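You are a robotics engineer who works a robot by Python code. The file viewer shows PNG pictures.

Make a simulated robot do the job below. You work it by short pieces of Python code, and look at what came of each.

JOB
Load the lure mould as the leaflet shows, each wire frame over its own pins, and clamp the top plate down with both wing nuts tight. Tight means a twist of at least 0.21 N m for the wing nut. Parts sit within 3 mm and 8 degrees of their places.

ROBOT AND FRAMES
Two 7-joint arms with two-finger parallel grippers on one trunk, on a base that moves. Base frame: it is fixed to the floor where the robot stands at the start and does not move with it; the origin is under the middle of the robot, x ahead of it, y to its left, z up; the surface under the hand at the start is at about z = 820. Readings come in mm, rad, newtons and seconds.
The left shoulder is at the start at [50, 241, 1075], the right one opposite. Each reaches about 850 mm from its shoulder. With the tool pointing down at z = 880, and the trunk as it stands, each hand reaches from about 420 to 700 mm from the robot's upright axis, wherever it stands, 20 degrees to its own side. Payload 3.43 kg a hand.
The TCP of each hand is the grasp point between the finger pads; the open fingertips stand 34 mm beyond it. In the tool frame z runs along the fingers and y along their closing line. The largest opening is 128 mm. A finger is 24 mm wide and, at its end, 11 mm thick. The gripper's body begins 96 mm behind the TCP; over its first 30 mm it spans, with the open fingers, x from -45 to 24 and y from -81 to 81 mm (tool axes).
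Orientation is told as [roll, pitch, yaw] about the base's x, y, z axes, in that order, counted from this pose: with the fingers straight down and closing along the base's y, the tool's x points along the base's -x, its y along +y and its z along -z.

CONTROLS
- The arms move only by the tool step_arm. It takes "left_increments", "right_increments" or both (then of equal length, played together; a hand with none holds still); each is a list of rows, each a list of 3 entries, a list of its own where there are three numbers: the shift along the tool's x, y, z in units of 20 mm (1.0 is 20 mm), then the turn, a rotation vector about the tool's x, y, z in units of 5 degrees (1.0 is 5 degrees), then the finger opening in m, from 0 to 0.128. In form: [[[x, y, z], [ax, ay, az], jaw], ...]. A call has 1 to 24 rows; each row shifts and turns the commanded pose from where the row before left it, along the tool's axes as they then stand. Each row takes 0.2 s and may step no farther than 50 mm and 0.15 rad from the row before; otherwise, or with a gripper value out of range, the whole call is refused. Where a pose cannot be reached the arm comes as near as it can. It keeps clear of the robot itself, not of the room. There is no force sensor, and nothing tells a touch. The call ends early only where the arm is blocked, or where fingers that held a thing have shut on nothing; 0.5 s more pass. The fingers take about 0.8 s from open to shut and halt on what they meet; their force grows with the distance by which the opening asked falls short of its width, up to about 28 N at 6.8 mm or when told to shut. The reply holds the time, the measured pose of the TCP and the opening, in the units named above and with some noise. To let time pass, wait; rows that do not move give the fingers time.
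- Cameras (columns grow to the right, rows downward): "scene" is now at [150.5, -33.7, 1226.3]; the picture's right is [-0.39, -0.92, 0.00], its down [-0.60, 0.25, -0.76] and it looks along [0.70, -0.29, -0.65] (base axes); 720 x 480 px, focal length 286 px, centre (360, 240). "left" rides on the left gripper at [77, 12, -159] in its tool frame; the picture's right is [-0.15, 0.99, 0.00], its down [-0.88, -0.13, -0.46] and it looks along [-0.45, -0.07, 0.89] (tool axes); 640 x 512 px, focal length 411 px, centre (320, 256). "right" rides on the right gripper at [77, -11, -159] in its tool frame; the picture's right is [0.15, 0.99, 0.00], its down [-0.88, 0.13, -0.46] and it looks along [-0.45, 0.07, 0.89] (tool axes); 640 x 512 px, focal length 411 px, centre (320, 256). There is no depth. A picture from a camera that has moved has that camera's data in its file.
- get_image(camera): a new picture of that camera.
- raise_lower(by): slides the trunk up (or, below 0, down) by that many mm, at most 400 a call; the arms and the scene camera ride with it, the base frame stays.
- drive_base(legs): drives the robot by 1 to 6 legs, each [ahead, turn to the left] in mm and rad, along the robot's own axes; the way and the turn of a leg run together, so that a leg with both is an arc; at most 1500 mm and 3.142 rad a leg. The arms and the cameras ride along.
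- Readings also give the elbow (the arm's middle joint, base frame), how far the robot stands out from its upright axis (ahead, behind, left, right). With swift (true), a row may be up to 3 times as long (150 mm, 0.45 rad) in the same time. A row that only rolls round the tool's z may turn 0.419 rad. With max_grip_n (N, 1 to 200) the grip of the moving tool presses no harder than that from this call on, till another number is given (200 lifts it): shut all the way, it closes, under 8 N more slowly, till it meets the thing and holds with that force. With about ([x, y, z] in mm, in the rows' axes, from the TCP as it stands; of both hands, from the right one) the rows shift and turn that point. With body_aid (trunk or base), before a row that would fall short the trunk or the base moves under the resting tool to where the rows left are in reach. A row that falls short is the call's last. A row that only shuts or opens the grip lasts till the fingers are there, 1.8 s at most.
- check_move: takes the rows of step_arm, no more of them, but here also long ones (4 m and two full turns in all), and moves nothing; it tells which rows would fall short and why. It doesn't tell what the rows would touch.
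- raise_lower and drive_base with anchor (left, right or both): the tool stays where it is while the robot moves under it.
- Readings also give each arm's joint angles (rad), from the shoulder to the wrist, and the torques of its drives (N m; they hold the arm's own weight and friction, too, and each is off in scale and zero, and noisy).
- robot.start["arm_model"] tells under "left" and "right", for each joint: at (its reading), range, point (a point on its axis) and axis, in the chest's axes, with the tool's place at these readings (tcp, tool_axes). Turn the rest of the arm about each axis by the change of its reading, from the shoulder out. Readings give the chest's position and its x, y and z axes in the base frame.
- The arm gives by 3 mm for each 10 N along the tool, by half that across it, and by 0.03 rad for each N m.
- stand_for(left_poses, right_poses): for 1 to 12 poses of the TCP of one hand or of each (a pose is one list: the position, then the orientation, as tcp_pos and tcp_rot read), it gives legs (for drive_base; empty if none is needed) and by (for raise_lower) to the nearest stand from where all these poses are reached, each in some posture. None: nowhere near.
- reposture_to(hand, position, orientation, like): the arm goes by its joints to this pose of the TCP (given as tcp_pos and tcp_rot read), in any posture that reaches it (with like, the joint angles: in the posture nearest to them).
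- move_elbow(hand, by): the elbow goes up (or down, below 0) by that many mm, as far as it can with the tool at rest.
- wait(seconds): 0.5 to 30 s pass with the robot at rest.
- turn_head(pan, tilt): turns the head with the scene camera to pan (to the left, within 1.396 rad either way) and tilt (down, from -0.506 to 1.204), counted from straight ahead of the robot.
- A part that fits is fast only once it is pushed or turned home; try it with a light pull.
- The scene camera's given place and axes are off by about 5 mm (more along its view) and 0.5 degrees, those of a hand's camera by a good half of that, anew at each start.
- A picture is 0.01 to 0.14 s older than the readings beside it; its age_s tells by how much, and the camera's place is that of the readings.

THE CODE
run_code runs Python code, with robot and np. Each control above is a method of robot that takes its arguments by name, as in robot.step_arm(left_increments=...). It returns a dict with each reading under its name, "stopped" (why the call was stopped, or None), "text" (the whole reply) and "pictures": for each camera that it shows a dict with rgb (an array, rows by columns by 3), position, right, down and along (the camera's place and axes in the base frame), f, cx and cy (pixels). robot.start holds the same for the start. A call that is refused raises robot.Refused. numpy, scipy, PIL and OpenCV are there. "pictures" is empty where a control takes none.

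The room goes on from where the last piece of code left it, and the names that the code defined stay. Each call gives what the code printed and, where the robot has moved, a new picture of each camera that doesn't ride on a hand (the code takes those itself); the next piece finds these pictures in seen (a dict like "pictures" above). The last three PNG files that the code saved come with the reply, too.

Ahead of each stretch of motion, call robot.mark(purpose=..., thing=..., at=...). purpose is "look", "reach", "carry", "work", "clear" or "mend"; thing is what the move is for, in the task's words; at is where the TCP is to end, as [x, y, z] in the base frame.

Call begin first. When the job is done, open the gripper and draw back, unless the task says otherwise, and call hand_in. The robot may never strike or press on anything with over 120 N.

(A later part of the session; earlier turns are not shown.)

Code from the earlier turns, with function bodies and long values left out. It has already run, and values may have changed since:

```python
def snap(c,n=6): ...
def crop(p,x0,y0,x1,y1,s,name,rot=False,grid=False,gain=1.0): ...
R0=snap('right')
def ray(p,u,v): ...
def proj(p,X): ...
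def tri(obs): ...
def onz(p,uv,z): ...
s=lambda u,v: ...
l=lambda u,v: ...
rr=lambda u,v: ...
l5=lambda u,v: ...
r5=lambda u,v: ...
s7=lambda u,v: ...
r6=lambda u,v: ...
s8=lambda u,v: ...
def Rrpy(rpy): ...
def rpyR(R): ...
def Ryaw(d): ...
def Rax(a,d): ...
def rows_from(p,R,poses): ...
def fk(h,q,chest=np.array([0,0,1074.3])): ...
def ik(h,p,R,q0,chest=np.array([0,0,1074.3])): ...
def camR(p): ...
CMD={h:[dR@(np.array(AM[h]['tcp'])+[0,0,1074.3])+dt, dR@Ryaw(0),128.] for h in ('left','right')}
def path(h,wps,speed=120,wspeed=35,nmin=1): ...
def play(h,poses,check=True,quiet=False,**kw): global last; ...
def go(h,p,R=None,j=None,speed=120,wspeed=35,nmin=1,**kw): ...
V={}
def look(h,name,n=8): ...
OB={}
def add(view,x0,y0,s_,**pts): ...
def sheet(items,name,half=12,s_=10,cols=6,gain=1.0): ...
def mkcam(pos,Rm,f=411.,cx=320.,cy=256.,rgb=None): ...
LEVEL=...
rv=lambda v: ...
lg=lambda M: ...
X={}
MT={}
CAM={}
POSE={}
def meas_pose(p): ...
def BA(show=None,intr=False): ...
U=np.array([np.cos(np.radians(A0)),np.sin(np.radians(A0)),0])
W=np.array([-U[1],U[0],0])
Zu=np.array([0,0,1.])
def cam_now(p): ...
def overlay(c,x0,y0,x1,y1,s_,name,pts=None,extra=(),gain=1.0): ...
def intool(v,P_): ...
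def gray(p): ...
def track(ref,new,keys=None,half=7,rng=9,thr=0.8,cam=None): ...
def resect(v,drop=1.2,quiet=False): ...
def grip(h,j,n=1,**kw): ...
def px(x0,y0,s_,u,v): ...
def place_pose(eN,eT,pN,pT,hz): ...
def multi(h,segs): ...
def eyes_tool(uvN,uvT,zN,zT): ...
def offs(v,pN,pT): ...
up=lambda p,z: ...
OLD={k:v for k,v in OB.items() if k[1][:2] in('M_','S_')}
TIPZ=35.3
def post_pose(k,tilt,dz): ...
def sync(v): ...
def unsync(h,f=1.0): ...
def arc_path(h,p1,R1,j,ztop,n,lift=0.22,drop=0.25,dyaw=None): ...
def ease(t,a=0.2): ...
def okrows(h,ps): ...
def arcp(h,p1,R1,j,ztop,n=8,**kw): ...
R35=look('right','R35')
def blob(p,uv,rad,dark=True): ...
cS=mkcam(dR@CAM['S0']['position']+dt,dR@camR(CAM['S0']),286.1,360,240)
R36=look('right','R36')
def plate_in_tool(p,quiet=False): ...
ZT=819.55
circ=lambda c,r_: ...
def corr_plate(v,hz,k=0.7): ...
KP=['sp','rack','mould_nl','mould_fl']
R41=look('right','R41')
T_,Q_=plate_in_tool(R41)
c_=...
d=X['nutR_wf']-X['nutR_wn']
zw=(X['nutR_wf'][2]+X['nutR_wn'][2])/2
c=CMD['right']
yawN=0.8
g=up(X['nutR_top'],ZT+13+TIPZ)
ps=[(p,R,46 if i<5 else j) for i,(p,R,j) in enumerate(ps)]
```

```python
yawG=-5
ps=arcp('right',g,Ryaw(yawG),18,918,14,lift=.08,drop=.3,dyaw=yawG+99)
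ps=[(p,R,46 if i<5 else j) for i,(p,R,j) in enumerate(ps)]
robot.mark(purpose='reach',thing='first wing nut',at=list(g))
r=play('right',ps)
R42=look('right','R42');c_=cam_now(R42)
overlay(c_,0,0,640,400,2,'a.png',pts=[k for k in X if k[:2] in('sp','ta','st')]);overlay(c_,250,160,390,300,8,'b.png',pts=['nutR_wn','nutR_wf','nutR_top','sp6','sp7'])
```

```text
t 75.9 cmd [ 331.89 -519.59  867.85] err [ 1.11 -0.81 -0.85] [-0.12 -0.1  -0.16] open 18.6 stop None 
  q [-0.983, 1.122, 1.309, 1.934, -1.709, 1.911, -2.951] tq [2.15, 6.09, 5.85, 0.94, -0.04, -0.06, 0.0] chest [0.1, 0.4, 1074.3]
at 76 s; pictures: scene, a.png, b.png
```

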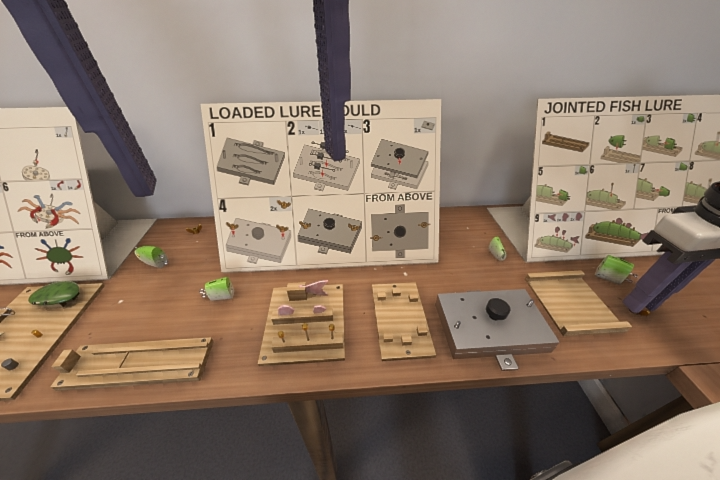

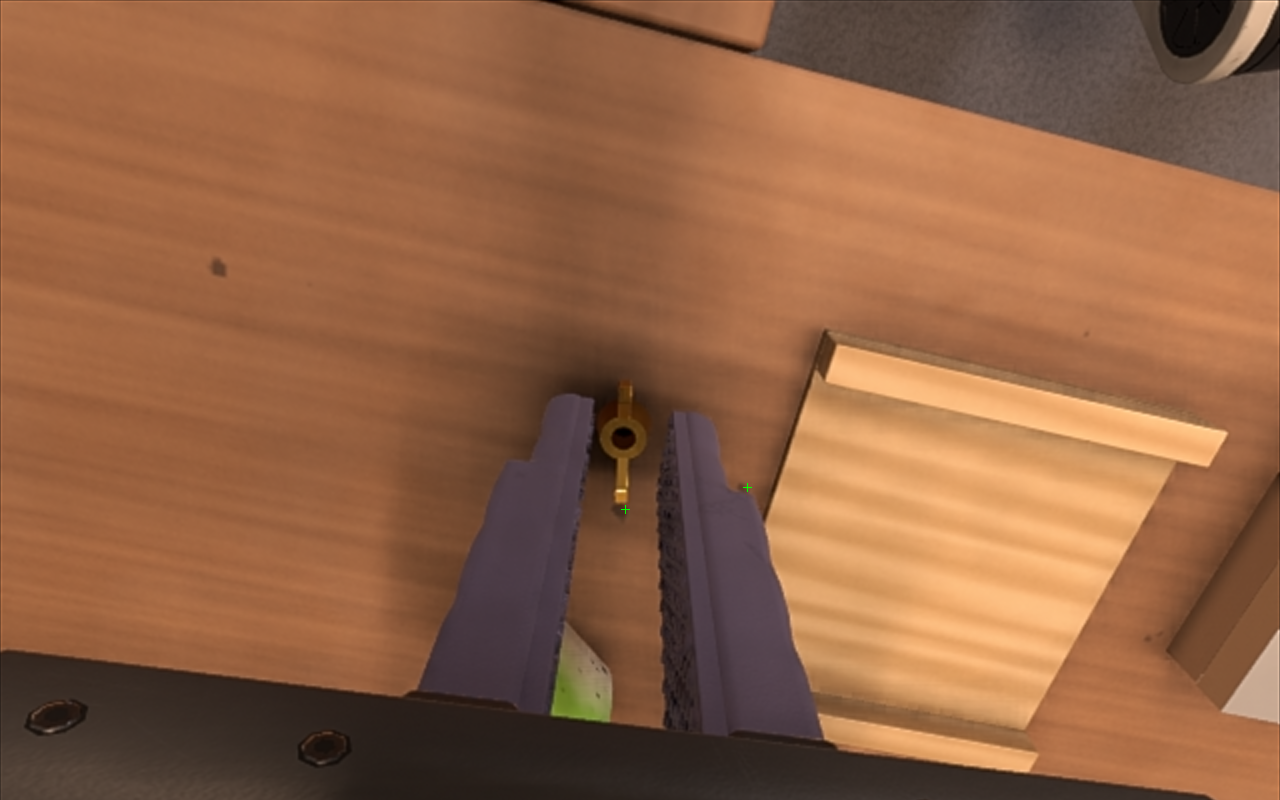

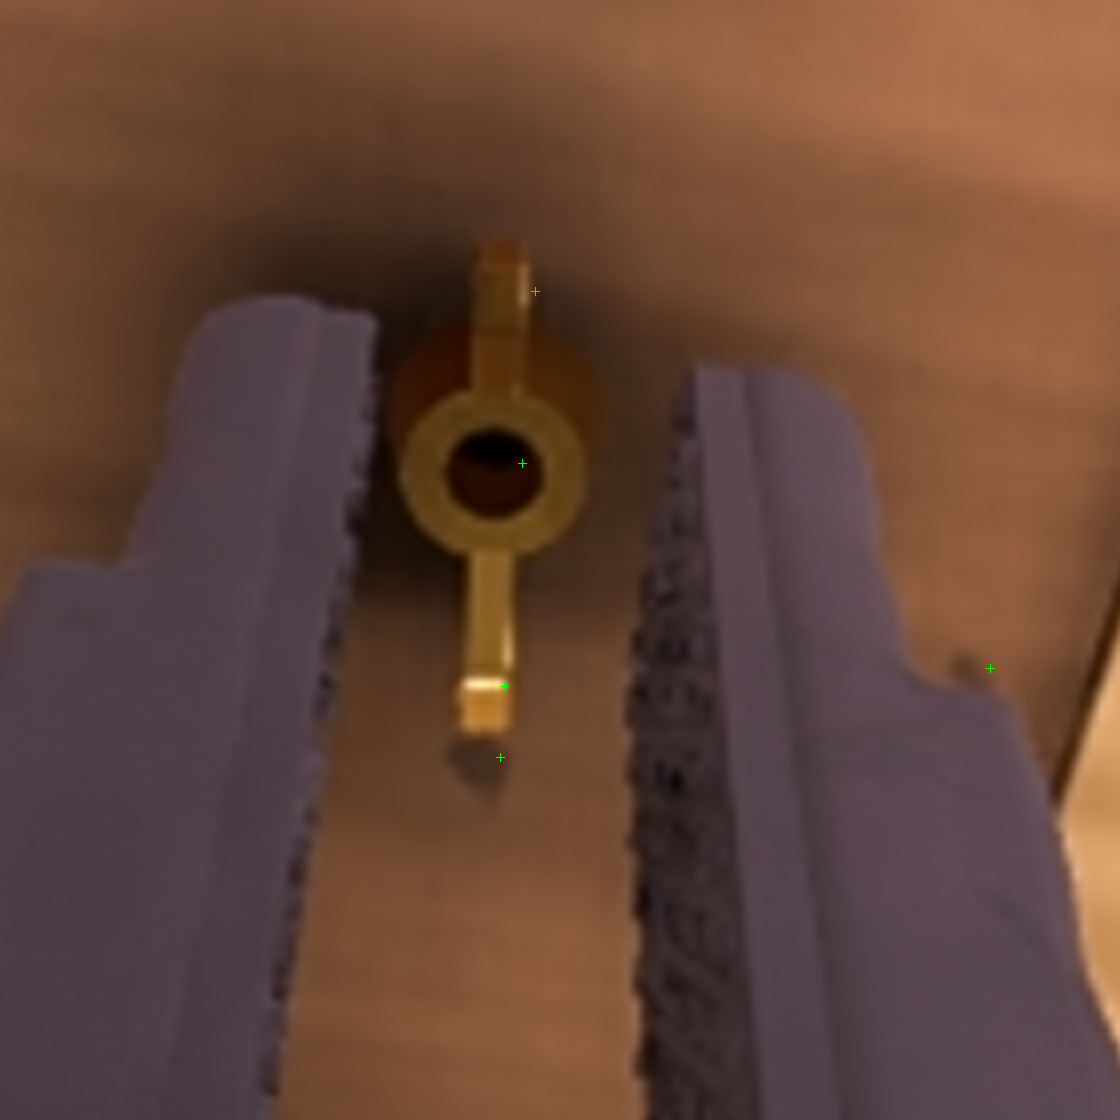

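```python
add('R42',250,160,8,sp6=(477,768),nutR_top=(493,474))
OB[('R42','sp12')]=blob(R42,(109.5,134),8)[0];OB[('R0','sp12')]=blob(R0,(101.6,73.6),5)[0]
OB[('R42','sp13')]=blob(R42,(574,319),4)[0];OB[('R35','sp13')]=blob(R35,(426,216.3),3.5)[0];OB[('R36','sp13')]=blob(R36,(434.6,235.8),3.5)[0]
add('R35',130,85,14,nutR_top=(433,605));add('R36',110,95,14,nutR_top=(414,641))
LEVEL[1]=['sp%d'%i for i in range(1,30)]
add('R42',250,160,8,nutR_wn=(502,298),nutR_wf=(485,707));add('R35',130,85,14,nutR_wn=(314,275),nutR_wf=(452,970));add('R36',110,95,14,nutR_wn=(262,284),nutR_wf=(432,1043));add('R0',150,80,6,nutR_wn=(290,200),nutR_wf=(287,359))
for k in [k for k in OB if k[0] in('R38','R39','R40','R41')]: OLD[k]=OB.pop(k)
BA(show=['nut','sp6','sp12','sp13','stud'])
print(POSE['R42'][0],[intool('R42',X[k]) for k in('nutR_top','nutR_wn','nutR_wf','sp6')])
```

```text
cost 257.1774796024411 547 mount [ 4.18  2.78 -3.24  0.58  0.44 -1.37  0.93  1.9   0.21 -0.59 -0.19  0.82  0.29  0.79 -0.06  0.  ] 
 sd [0.21 0.18 0.43 0.13 0.15 0.17 0.44 0.44 0.5  0.36 0.38 0.24 0.07 0.11 0.29 0.1 ]
L0 d [-0.07 -0.04  0.27 -0.09 -0.01  0.17] rms 0.21 stud_r_top [-0.57  0.68]
R0 d [ 0.29 -0.12  0.17 -0.1  -0.09  0.14] rms 0.21 stud_r_top [0.08 0.76]
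R1 d [-0.47 -0.09  0.16 -0.21  0.25 -0.05] rms 0.18 nutR_top [-0.56 -0.4 ]
R10 d [ 0.04 -0.47  0.01  0.13 -0.18  0.09] rms 0.16 mould_fr [-0.37 -0.1 ] vs cmd [-0.09  0.03  0.65] [-0.07  0.05  0.01]
R12 d [-0.4  -0.02  0.13 -0.12  0.09 -0.08] rms 0.19 mould_fl [-0.26 -0.3 ] vs cmd [ 0.36 -0.6  -1.97] [-0.02 -0.05  0.13]
R17 d [-0.08 -0.42 -0.12 -0.06  0.02 -0.18] rms 0.09 mould_fl [-0.15  0.03] vs cmd [-0.29 -0.51 -1.15] [-0.05 -0.05  0.26]
R2 d [ 0.23  0.23 -1.11 -0.06  0.08  0.13] rms 0.16 mould_nl [-0.59  0.23] vs cmd [-0.61 -0.65 -1.34] [-0.02  0.14  0.26]
R21 d [-0.2  -0.35  0.42 -0.17  0.15 -0.01] rms 0.13 mould_nl [-0.32 -0.34] vs cmd [ 0.56 -0.2  -0.1 ] [0.22 0.21 0.05]
R25 d [ 0.75  0.24 -0.09  0.    0.02 -0.14] rms 0.12 mould_fl [-0.21 -0.09] vs cmd [ 1.06  0.19 -0.68] [-0.21 -0.05  0.28]
R3 d [ 0.16  0.37  0.36  0.03 -0.23 -0.09] rms 0.20 mould_nl [-0.46  0.34] vs cmd [-0.36  0.08  0.04] [ 0.04 -0.26  0.08]
R30 d [ 0.03  0.33 -0.02 -0.02  0.05 -0.04] rms 0.16 mould_nl [-0.26 -0.34] vs cmd [ 1.95 -0.26 -0.72] [ 0.04  0.03 -0.22]
R35 d [ 0.37 -0.63  0.42 -0.19  0.02  0.18] rms 0.11 tp_hole_far [0.09 0.25] vs cmd [ 0.94 -1.54  0.78] [ 0.19  0.21 -0.  ]
R36 d [ 0.03  0.21 -0.35  0.06 -0.06 -0.06] rms 0.11 nutR_wn [ 0.15 -0.21] vs cmd [-0.26 -0.36 -0.2 ] [-0.01  0.06 -0.01]
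R37 d [-0.05  0.11 -0.18  0.09  0.    0.01] rms 0.11 mould_fl [-0.28 -0.11] vs cmd [ 0.1  -1.17  0.59] [0.21 0.04 0.42]
R4 d [-0.38 -0.04 -0.23  0.23 -0.06 -0.07] rms 0.18 pinL_l [-0.49  0.16] vs cmd [ 1.42 -0.02  1.13] [0.21 0.19 0.22]
R42 d [-0.64  1.15 -0.1   0.11  0.08  0.03] rms 0.11 nutR_wn [-0.04  0.25] vs cmd [ 1.51  0.27 -0.71] [ 0.02 -0.04 -0.12]
R7 d [ 0.39 -0.21 -0.04 -0.03 -0.05  0.13] rms 0.10 mould_nl [-0.08 -0.28] vs cmd [-0.44  0.33  2.62] [-0.    0.06 -0.06]
S0 d [-0.45  0.62 -0.37  0.4  -0.61 -1.05] rms 0.20 tp_nl [-0.59  0.06]
stud_l_base [ 356.51 -199.92  837.8 ] [0.28 0.28 0.75]
stud_l_top [ 356.51 -199.75  861.  ] [0.14 0.14 0.48]
stud_r_base [ 366.01 -330.53  836.46] [0.3  0.32 0.77]
stud_r_top [ 366.06 -330.66  860.98] [0.18 0.17 0.48]
nutR_top [ 332.44 -520.19  829.41] [0.29 0.31 0.67]
sp6 [ 359.17 -520.11  819.39] [0.28 0.28 0.47]
sp12 [ 297.47 -623.59  819.39] [0.37 0.43 0.47]
sp13 [ 392.83 -353.55  819.39] [0.22 0.21 0.47]
nutR_wn [ 318.44 -520.35  835.55] [0.29 0.32 0.7 ]
nutR_wf [ 346.26 -519.83  835.69] [0.32 0.32 0.7 ]
[ 333.4  -519.32  867.14] [array([ 0.9 , -0.97, 37.73]), array([14.83, -2.37, 31.58]), array([-12.83,   0.62,  31.46]), array([-25.7 ,   1.49,  47.77])]
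at 76 s; pictures: none, as the robot has not moved
```

```python
c=CMD['right'];g=c[0]+[-0.7,-0.6,-1.0]
r=play('right',multi('right',[(g,c[1],18,1),(g,c[1],0,1)]))
R43=look('right','R43');track('R42','R43',keys=['sp12','sp13']);resect('R43');print([intool('R43',X[k]) for k in('nutR_top','nutR_wn','nutR_wf','sp6')])
overlay(CAM['R43'],280,170,360,270,12,'b.png',pts=[],gain=1.5)
crop(snap('scene'),600,270,680,340,12,'a.png')
```

```text
t 77.0 cmd [ 331.19 -520.19  866.85] err [ 2.21 -1.51  0.05] [-0.07 -0.11  0.24] open 2.6 stop None 
  q [-0.983, 1.121, 1.311, 1.932, -1.71, 1.913, -2.964] tq [2.34, 6.82, 5.66, 0.75, 0.03, -0.08, 0.03] chest [0.1, 0.4, 1074.2]
R43 2 rms 0.08 pose [ 333.07 -520.43  867.37] [ 0.04 -0.07 -4.65] vs meas [ 0.1   1.18 -0.08] vs cmd [ 1.88 -0.23  0.52] [ 0.03 -0.07  0.35]
[array([ 0.69,  0.16, 37.96]), array([14.62, -1.13, 31.79]), array([-13.06,   1.64,  31.69]), array([-25.93,   2.4 ,  48.01])]
at 77 s; pictures: scene, b.png, a.png
```

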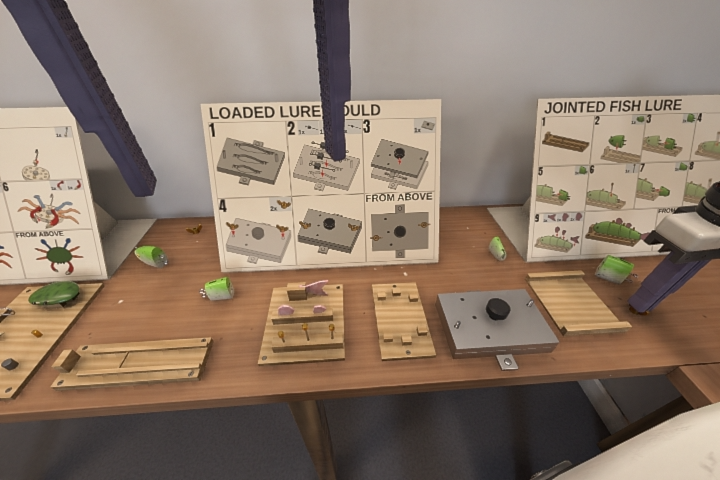

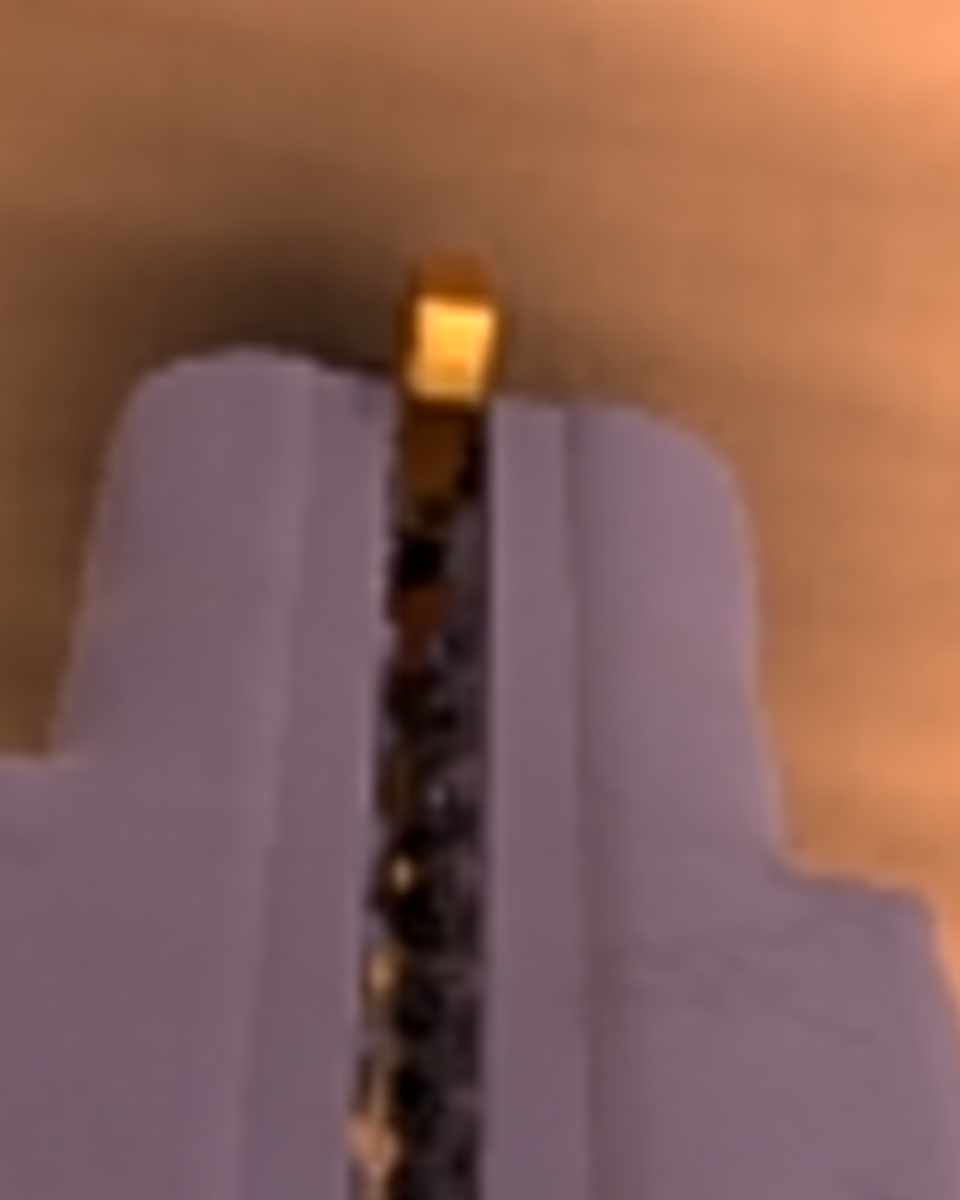

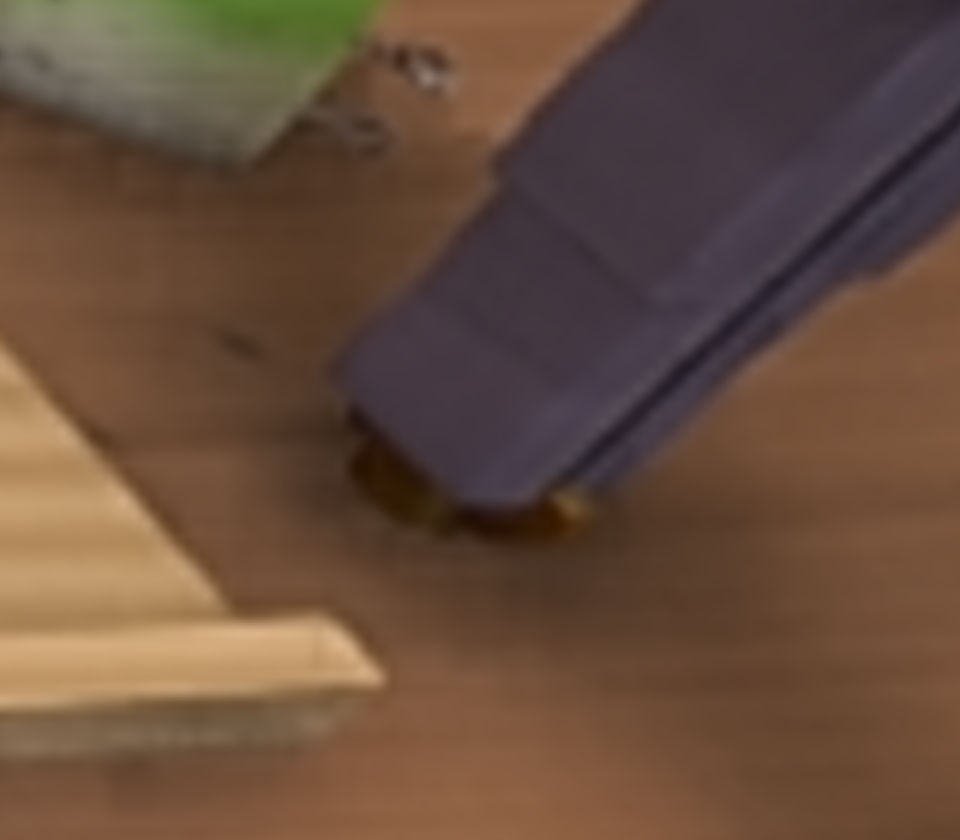

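```python
ct=mkcam(*MT['right'])
w_=onz(ct,px(280,170,12,452,350),31.7);print(w_)
NB=np.array([w_[0]-13.9,0,47.9])
for k in T_: X['pp'+k[2:]]=POSE['R41'][0]+POSE['R41'][1]@T_[k]
R=Ryaw(26);p=X['stud_r_top']-R@NB+3*Zu
robot.mark(purpose='carry',thing='first wing nut',at=list(p-3*Zu))
r=play('right',arcp('right',p,R,0,917,13,lift=.3,drop=.15))
R44=look('right','R44');c_=cam_now(R44)
print(list(track('R36','R44',keys=['sp','tab'])));resect('R44')
overlay(CAM['R44'],0,0,640,400,2.5,'a.png',pts=[k for k in X if k[:2] in('sp','ta','pp')]);overlay(c_,280,170,360,270,12,'b.png',pts=[],gain=1.3)
crop(snap('scene'),490,255,570,325,12,'c.png')
```

```text
[14.31  0.17 31.7 ]
t 80.0 cmd [ 366.43 -330.48  911.88] err [ 0.57 -1.52 -0.68] [-0.13 -0.25 -0.1 ] open 2.6 stop None 
  q [-0.915, 1.536, 1.203, 2.236, -1.41, 1.81, -2.765] tq [5.94, 5.42, 5.05, -0.25, -0.08, -0.1, 0.03] chest [0.0, -0.1, 1075.9]
['sp3', 'sp13']
R44 2 rms 0.12 pose [ 367.52 -331.33  912.35] [-0.21 -0.13 25.92] vs meas [-0.26  0.78  0.09] vs cmd [ 1.09 -0.85  0.47] [-0.13 -0.2  -0.08]
at 80 s; pictures: scene, a.png, b.png, c.png
```

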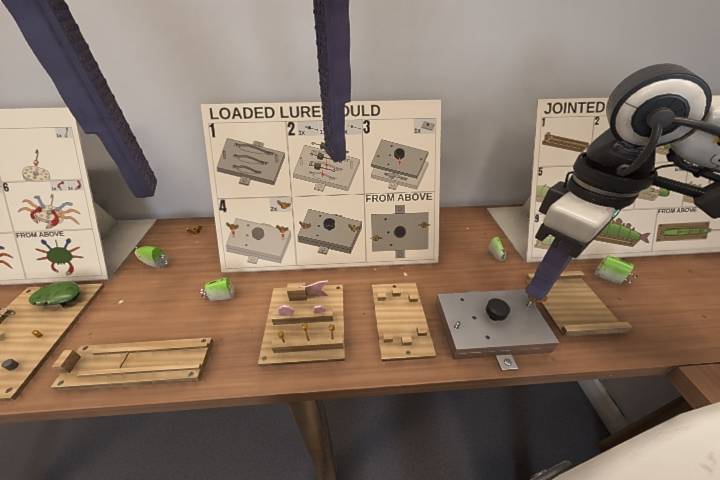

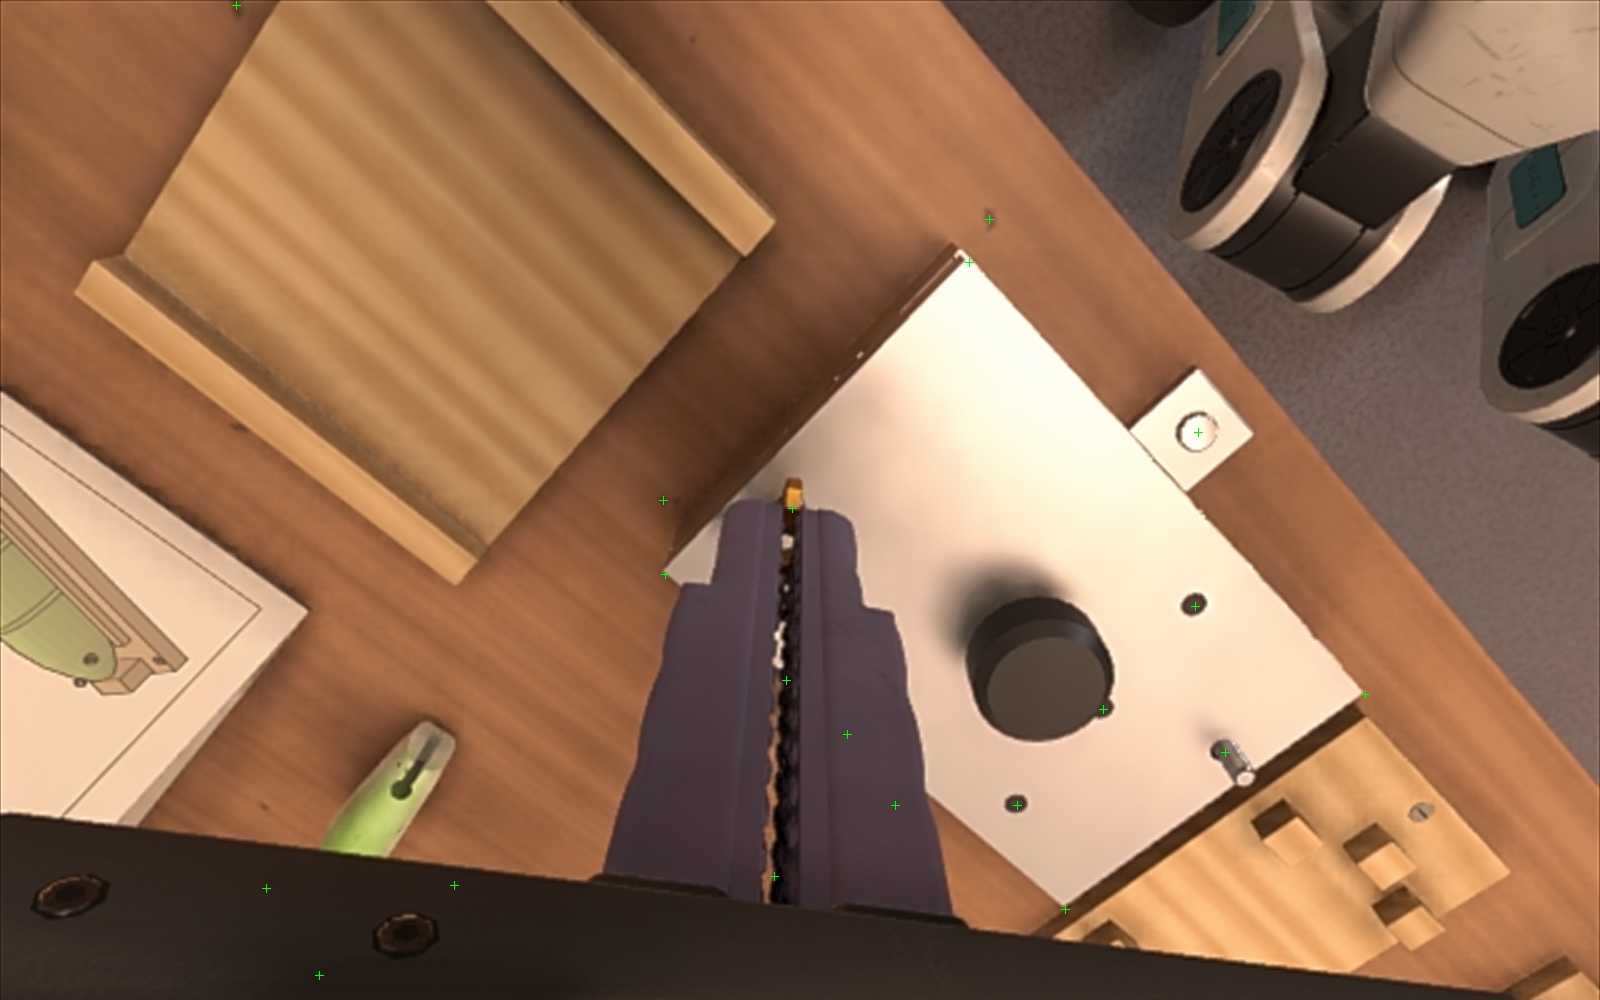

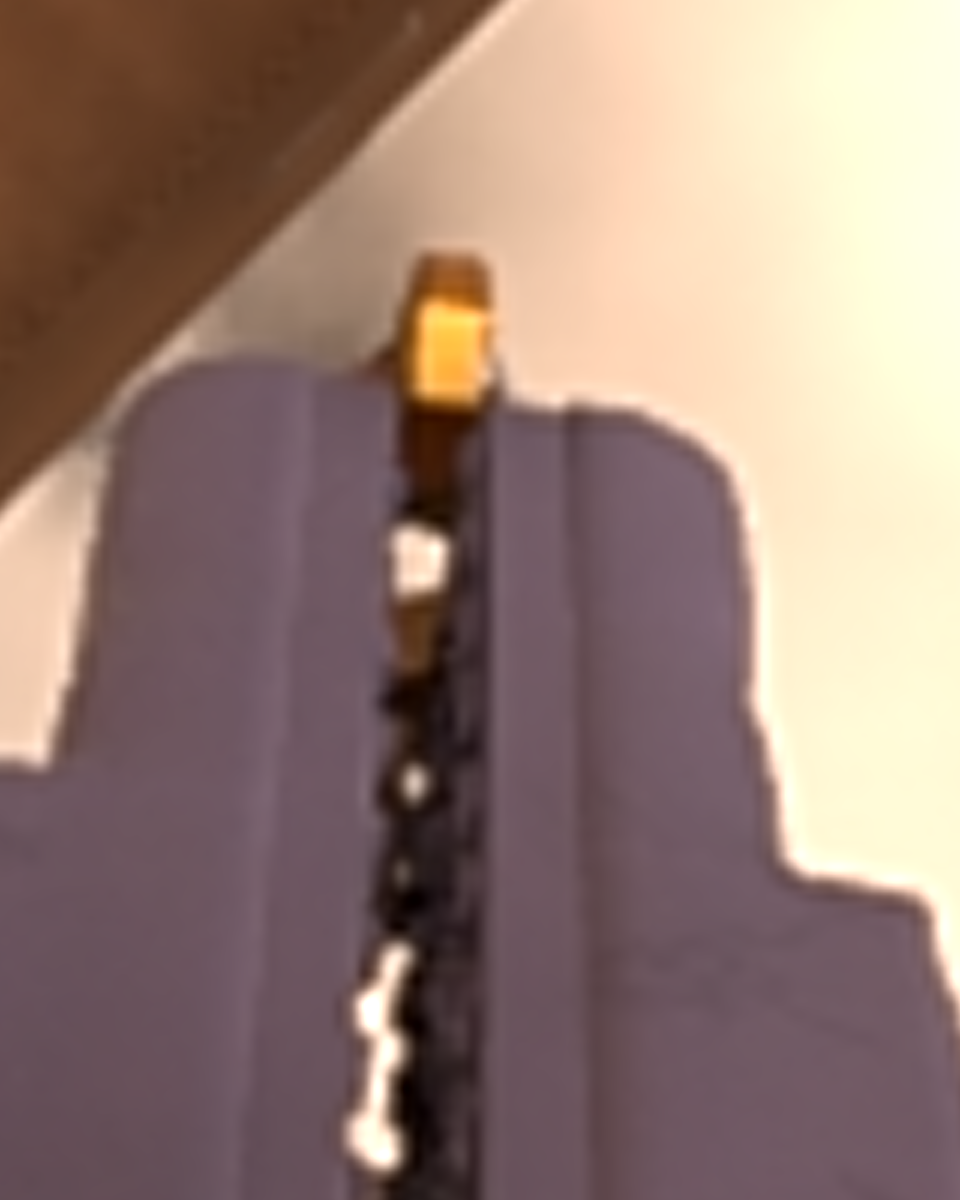

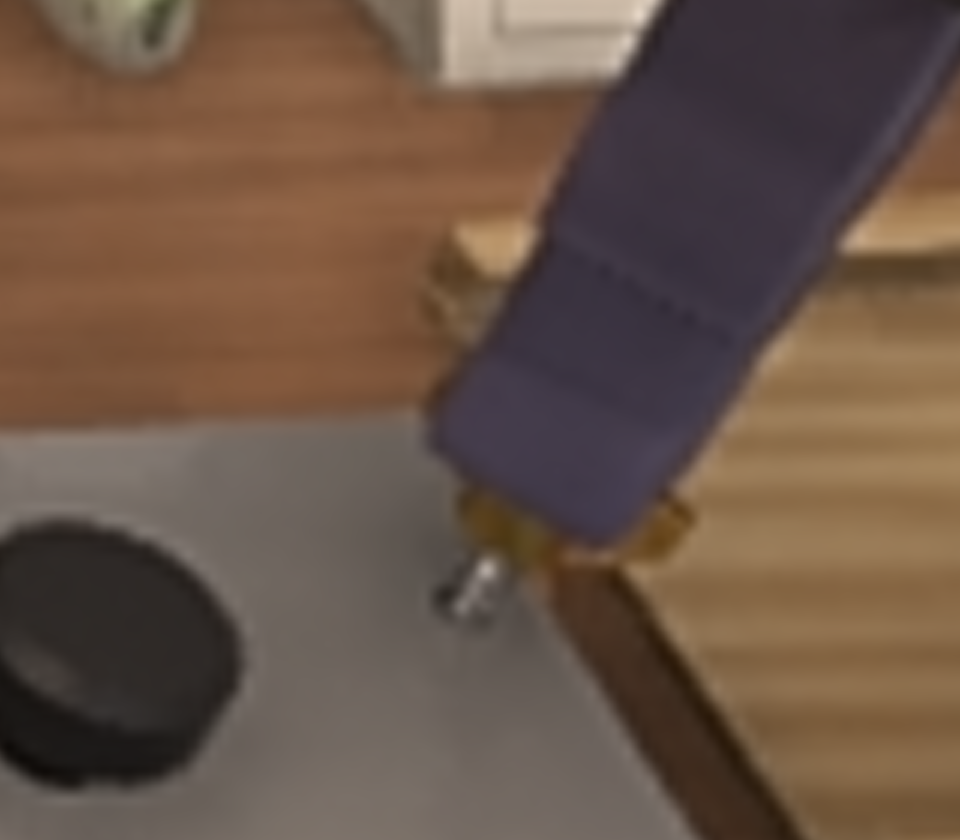

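```python
add('R44',0,0,2.5,stud_l_top=(1245,777.5),tab_near=(1198,432),screw_near=(1421,812),pp_nr=(1365.5,692),pp_nl=(1063,905),pp_fl=(664,571),rack_nl=(1510,872),rest1=(776,220),rest2=(749,257))
add('R42',0,0,2,rest1=(1228,433),rest2=(1208,466),pp_fl=(1222,712))
for k in ('pp_g1','pp_g3'): OB[('R44',k)]=blob(R44,proj(CAM['R44'],X[k]),9)[0]
for k in [k for k in OLD if k[0]=='R41']: OB[k]=OLD[k]
for k in ('pp_g1','pp_g2','pp_g3'): OB[('R41',k)]=blob(R41,proj(CAM['R41'],X[k]),11)[0]
add('R41',0,0,2,pp_nr=(457.5,94.5),pp_nl=(885,167.5),stud_l_top=(601,179),tab_near=(413,379),tab_far=(830,439))
OB[('R44','sp14')]=blob(R44,(277,15.8),4)[0];OB[('R42','sp14')]=blob(R42,(543.3,167),4)[0]
sheet([(v+k,V[v],uv) for (v,k),uv in OB.items() if v=='R44' or (v=='R41' and k[:2] in('pp','st','ta'))],'a.png',half=10,s_=10,cols=7)
BA(show=['pp','stud','rest','sp14'])
def nut_off(v,stud):
    p,R=POSE[v];a=p+R@NB-X[stud];print(v,'nut base - stud top',a,'tilt',np.degrees(np.cross([0,0,-1],R[:,2]))[:2]);return a
nut_off('R44','stud_r_top')
```

```text
cost 289.875473205355 592 mount [ 4.18  2.7  -3.18  0.54  0.42 -1.45  0.91  1.88  0.2  -0.59 -0.17  0.8   0.29  0.79 -0.07 -0.  ] 
 sd [0.2  0.17 0.43 0.13 0.14 0.15 0.44 0.44 0.5  0.36 0.38 0.24 0.07 0.11 0.29 0.1 ]
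L0 d [-0.08 -0.02  0.31 -0.1  -0.01  0.2 ] rms 0.21 stud_r_top [-0.61  0.68]
R0 d [ 0.27 -0.25  0.34 -0.21 -0.09  0.1 ] rms 0.22 stud_r_top [0.07 0.76]
R1 d [-0.46 -0.2   0.27 -0.29  0.23 -0.07] rms 0.18 nutR_top [-0.58 -0.4 ]
R10 d [ 0.13 -0.51 -0.01  0.13 -0.19  0.09] rms 0.16 mould_fr [-0.37 -0.11] vs cmd [-0.01 -0.01  0.64] [-0.07  0.05  0.01]
R12 d [-0.3  -0.01  0.07 -0.12  0.08 -0.09] rms 0.19 mould_fl [-0.26 -0.29] vs cmd [ 0.45 -0.6  -2.04] [-0.03 -0.06  0.13]
R17 d [ 0.03 -0.48 -0.14 -0.07  0.01 -0.18] rms 0.10 screw_far [0.16 0.02] vs cmd [-0.19 -0.57 -1.18] [-0.05 -0.05  0.26]
R2 d [ 0.23  0.13 -1.08 -0.11  0.08  0.11] rms 0.16 mould_nl [-0.59  0.23] vs cmd [-0.61 -0.75 -1.31] [-0.03  0.14  0.25]
R21 d [-0.13 -0.4   0.4  -0.16  0.16 -0.03] rms 0.14 mould_nl [-0.31 -0.34] vs cmd [ 0.62 -0.25 -0.12] [0.23 0.21 0.05]
R25 d [ 0.88  0.19 -0.13 -0.02  0.   -0.14] rms 0.12 rack_fr [ 0.   -0.21] vs cmd [ 1.19  0.15 -0.72] [-0.22 -0.06  0.28]
R3 d [ 0.14  0.33  0.36  0.02 -0.21 -0.09] rms 0.19 stud_l_top [ 0.23 -0.44] vs cmd [-0.38  0.04  0.04] [ 0.03 -0.26  0.08]
R30 d [ 0.08  0.28 -0.04 -0.03  0.06 -0.05] rms 0.16 mould_nl [-0.24 -0.34] vs cmd [ 2.   -0.31 -0.74] [ 0.03  0.03 -0.22]
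R35 d [ 0.41 -0.84  0.44 -0.24  0.02  0.14] rms 0.11 tp_hole_far [0.09 0.24] vs cmd [ 0.99 -1.75  0.8 ] [ 0.18  0.21 -0.01]
R36 d [ 0.08  0.01 -0.35  0.02 -0.06 -0.1 ] rms 0.12 nutR_wn [ 0.16 -0.22] vs cmd [-0.21 -0.57 -0.21] [-0.03  0.06 -0.03]
R37 d [ 0.    0.07 -0.18  0.1  -0.   -0.01] rms 0.10 mould_fl [-0.27 -0.1 ] vs cmd [ 0.15 -1.21  0.59] [0.21 0.04 0.41]
R4 d [-0.4  -0.08 -0.24  0.22 -0.04 -0.08] rms 0.18 pinL_l [-0.5   0.16] vs cmd [ 1.4  -0.05  1.12] [0.2  0.2  0.22]
R41 d [-0.55  0.07 -0.15 -0.04 -0.02  0.08] rms 0.14 pp_nr [-0.38 -0.08] vs cmd [ 0.81 -0.5   3.49] [-0.05  0.02  0.11]
R42 d [-0.68  0.8  -0.04  0.05  0.03  0.05] rms 0.17 sp14 [-0.16  0.42] vs cmd [ 1.47 -0.08 -0.64] [ 0.01 -0.06 -0.11]
R43 d [ 0.08  0.72 -0.06  0.11 -0.02  0.17] rms 0.08 sp12 [0.09 0.07] vs cmd [ 1.86 -0.69  0.54] [ 0.04 -0.08  0.34]
R44 d [-0.16  0.47  0.02  0.22  0.14  0.05] rms 0.19 pp_nr [-0.52  0.23] vs cmd [ 1.19 -1.16  0.4 ] [-0.09 -0.17 -0.08]
R7 d [ 0.48 -0.25 -0.05 -0.01 -0.04  0.11] rms 0.10 mould_nl [-0.08 -0.27] vs cmd [-0.36  0.29  2.61] [ 0.    0.06 -0.06]
S0 d [-0.6   0.5  -0.3   0.43 -0.62 -0.98] rms 0.20 tp_nl [-0.59  0.06]
stud_l_base [ 356.56 -200.01  837.62] [0.28 0.28 0.75]
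stud_l_top [ 356.55 -199.83  860.89] [0.13 0.13 0.46]
stud_r_base [ 366.1  -330.68  836.28] [0.3  0.31 0.76]
stud_r_top [ 366.14 -330.83  860.86] [0.17 0.16 0.46]
pp_nr [ 324.46 -183.43  847.91] [0.2  0.19 0.57]
pp_nl [ 421.25 -198.97  847.24] [0.21 0.18 0.57]
pp_fl [ 397.43 -346.58  847.5 ] [0.32 0.27 0.61]
rest1 [ 318.56 -368.21  835.28] [0.21 0.25 0.59]
rest2 [ 328.33 -368.8   834.  ] [0.22 0.25 0.59]
pp_g1 [ 401.62 -233.17  847.34] [0.19 0.18 0.55]
pp_g3 [ 331.25 -236.09  847.29] [0.18 0.19 0.54]
sp14 [ 300.58 -402.8   819.2 ] [0.22 0.23 0.46]
R44 nut base - stud top [ 1.25 -1.07  3.52] tilt [-0.09 -0.17]
at 80 s; pictures: a.png
```

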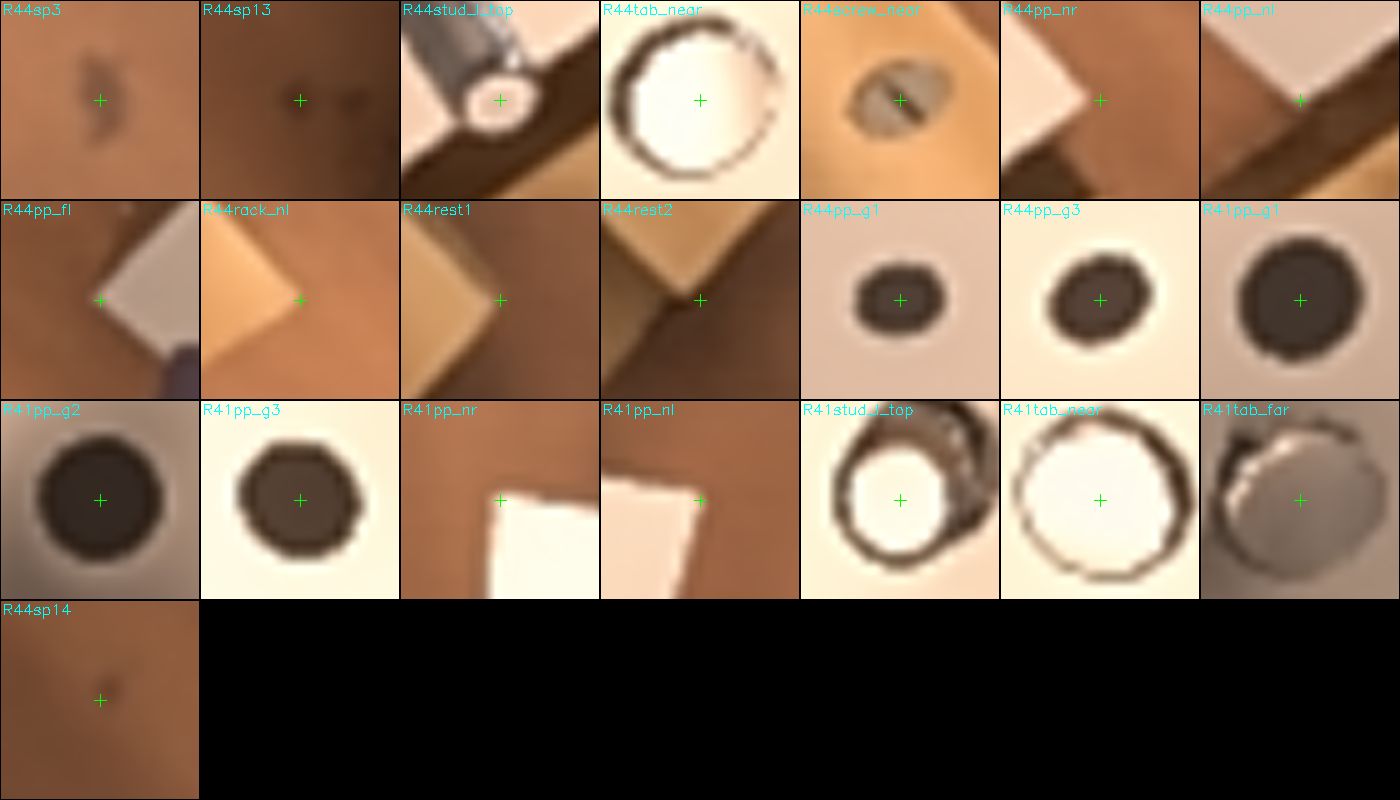

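```python
c=CMD['right']
r=go('right',c[0]+[-1.1,0.9,-3.0],nmin=2)
R45=look('right','R45');track('R44','R45');resect('R45');a=nut_off('R45','stud_r_top')
if np.linalg.norm(a[:2])<1.0:
    c=CMD['right']
    r=go('right',c[0]-a*[.7,.7,1]-2.5*Zu,nmin=2)
    R46=look('right','R46');track('R44','R46');resect('R46');a=nut_off('R46','stud_r_top')
    overlay(CAM['R46'],280,170,360,270,12,'b.png',pts=[],gain=1.3)
    crop(snap('scene'),490,255,570,325,12,'c.png')
```

```text
t 80.7 cmd [ 365.33 -329.58  908.88] err [-0.53 -1.52  0.52] [-0.13 -0.25 -0.1 ] open 2.6 stop None 
  q [-0.916, 1.531, 1.197, 2.243, -1.417, 1.805, -2.763] tq [5.69, 4.63, 4.86, -0.57, 0.0, -0.17, -0.03] chest [0.0, -0.1, 1075.9]
R45 14 rms 0.27 pose [ 366.47 -331.4   909.39] [-0.17 -0.09 25.89] vs meas [ 1.1  -0.14 -0.4 ] vs cmd [ 1.14 -1.82  0.51] [-0.11 -0.16 -0.11]
R45 nut base - stud top [ 0.09 -0.84  0.63] tilt [-0.11 -0.16]
t 81.5 cmd [ 365.27 -328.99  905.76] err [ 0.53 -2.21  1.04] [-0.03 -0.2  -0.1 ] open 2.6 stop None 
  q [-0.92, 1.527, 1.19, 2.248, -1.424, 1.796, -2.763] tq [5.31, 5.71, 5.03, -1.03, -0.04, 0.03, -0.01] chest [0.0, -0.1, 1075.9]
R46 14 rms 0.29 pose [ 365.98 -330.97  906.38] [-0.12 -0.16 25.89] vs meas [ 0.18  0.09 -0.21] vs cmd [ 0.71 -1.98  0.63] [-0.04 -0.2  -0.11]
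R46 nut base - stud top [-0.37 -0.36 -2.38] tilt [-0.04 -0.2 ]
at 82 s; pictures: scene, b.png, c.png
```

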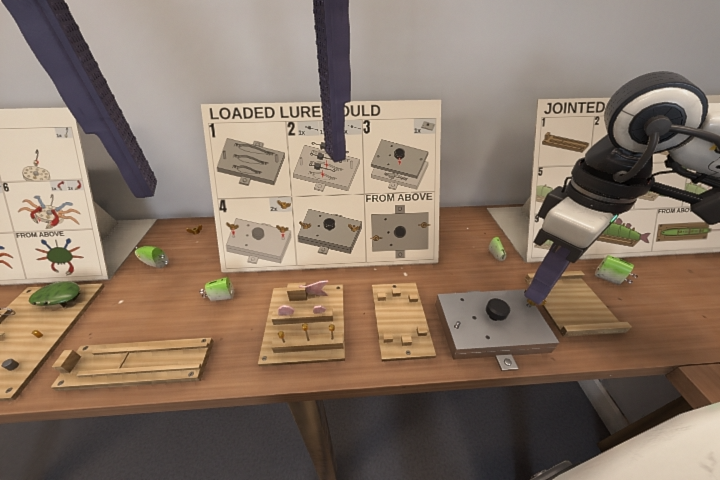

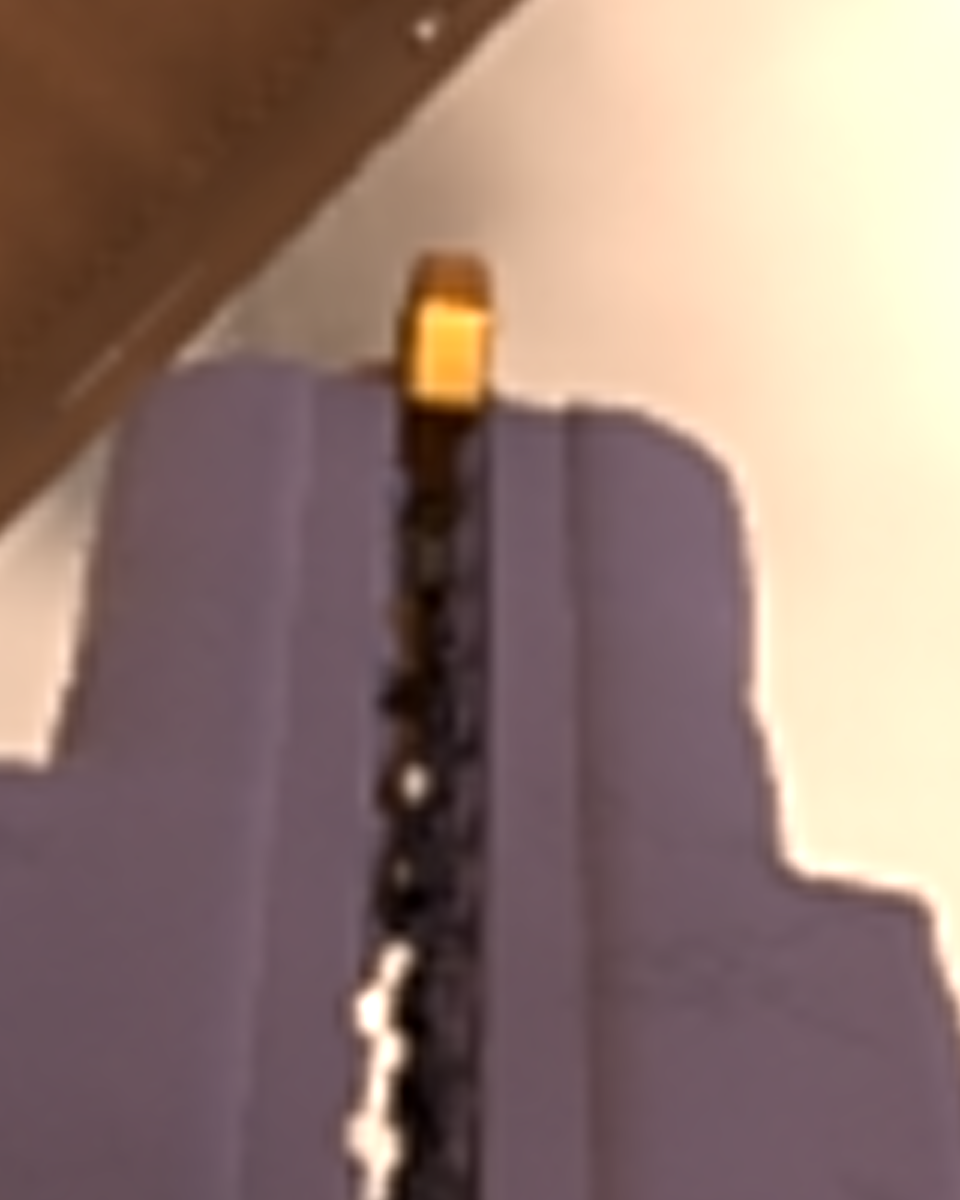

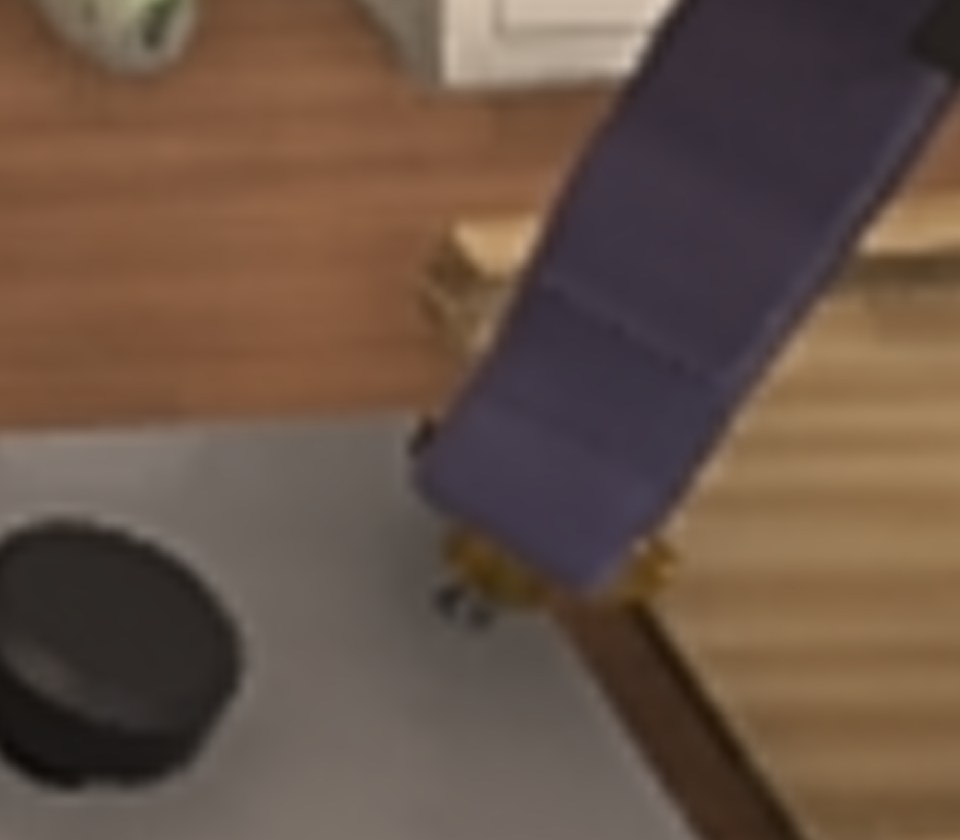

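```python
nv=47
def lookr(ref,h='right',**kw):
    global nv
    n=('R' if h=='right' else 'L')+str(nv);nv+=1;look(h,n)
    for rf in ([ref] if isinstance(ref,str) else ref): track(rf,n,**kw)
    resect(n);return n
for i in range(4):
    c=CMD['right'];z0=a[2]
    r=go('right',c[0]-a*[.5,.5,0]-2.7*Zu,nmin=1)
    n=lookr('R44');a=nut_off(n,'stud_r_top')
    if POSE[n][0][2]-CMD['right'][0][2]>1.9: break
overlay(CAM[n],280,170,360,270,12,'b.png',pts=[],gain=1.3)
crop(snap('scene'),490,255,570,325,12,'c.png')
```

```text
t 82.0 cmd [ 365.45 -328.81  903.06] err [ 0.25 -0.59  0.74] [-0.13 -0.25 -0.1 ] open 2.6 stop None 
  q [-0.923, 1.529, 1.185, 2.25, -1.428, 1.789, -2.759] tq [5.92, 5.57, 5.01, -0.55, -0.02, -0.08, 0.02] chest [0.1, -0.1, 1075.9]
R47 14 rms 0.29 pose [ 366.32 -329.9   904.15] [-0.17 -0.08 25.88] vs meas [-0.25  0.24 -0.08] vs cmd [ 0.87 -1.08  1.09] [-0.12 -0.15 -0.12]
R47 nut base - stud top [-0.07  0.65 -4.61] tilt [-0.12 -0.15]
t 82.5 cmd [ 365.49 -329.14  900.36] err [ 1.91 -0.26  0.64] [-0.34 -0.23 -0.05] open 2.6 stop None 
  q [-0.927, 1.527, 1.178, 2.255, -1.44, 1.782, -2.758] tq [5.87, 5.33, 5.21, -0.59, 0.11, -0.19, -0.09] chest [0.1, -0.2, 1075.9]
R48 14 rms 0.26 pose [ 366.44 -330.36  901.01] [-0.39 -0.03 25.82] vs meas [-0.6  -0.46 -0.62] vs cmd [ 0.95 -1.22  0.66] [-0.34 -0.19 -0.18]
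R48 nut base - stud top [ 0.09  0.   -7.75] tilt [-0.34 -0.19]
t 83.1 cmd [ 365.44 -329.14  897.66] err [ 1.56 -1.46  1.04] [-0.34 -0.23 -0.16] open 2.4 stop None 
  q [-0.929, 1.524, 1.173, 2.255, -1.445, 1.777, -2.761] tq [5.1, 5.67, 3.69, 0.13, 0.68, -0.45, 0.02] chest [0.1, -0.2, 1076.0]
R49 14 rms 0.27 pose [ 366.53 -330.65  899.16] [-0.33 -0.03 25.83] vs meas [-0.59  0.1  -0.13] vs cmd [ 1.08 -1.51  1.5 ] [-0.29 -0.17 -0.17]
R49 nut base - stud top [ 0.16 -0.24 -9.6 ] tilt [-0.29 -0.17]
t 83.6 cmd [ 365.36 -329.02  894.96] err [ 1.64 -1.58  3.74] [-0.31 -0.28 -0.16] open 2.4 stop None 
  q [-0.929, 1.522, 1.173, 2.255, -1.447, 1.777, -2.763] tq [3.97, 4.29, 2.86, -0.15, 0.53, -0.06, -0.01] chest [-0.3, 0.2, 1076.0]
R50 14 rms 0.28 pose [ 366.5  -330.67  899.11] [-0.37 -0.08 25.84] vs meas [-0.6   0.07 -0.16] vs cmd [ 1.13 -1.65  4.16] [-0.3  -0.24 -0.16]
R50 nut base - stud top [ 0.18 -0.27 -9.65] tilt [-0.3  -0.24]
at 84 s; pictures: scene, b.png, c.png
```

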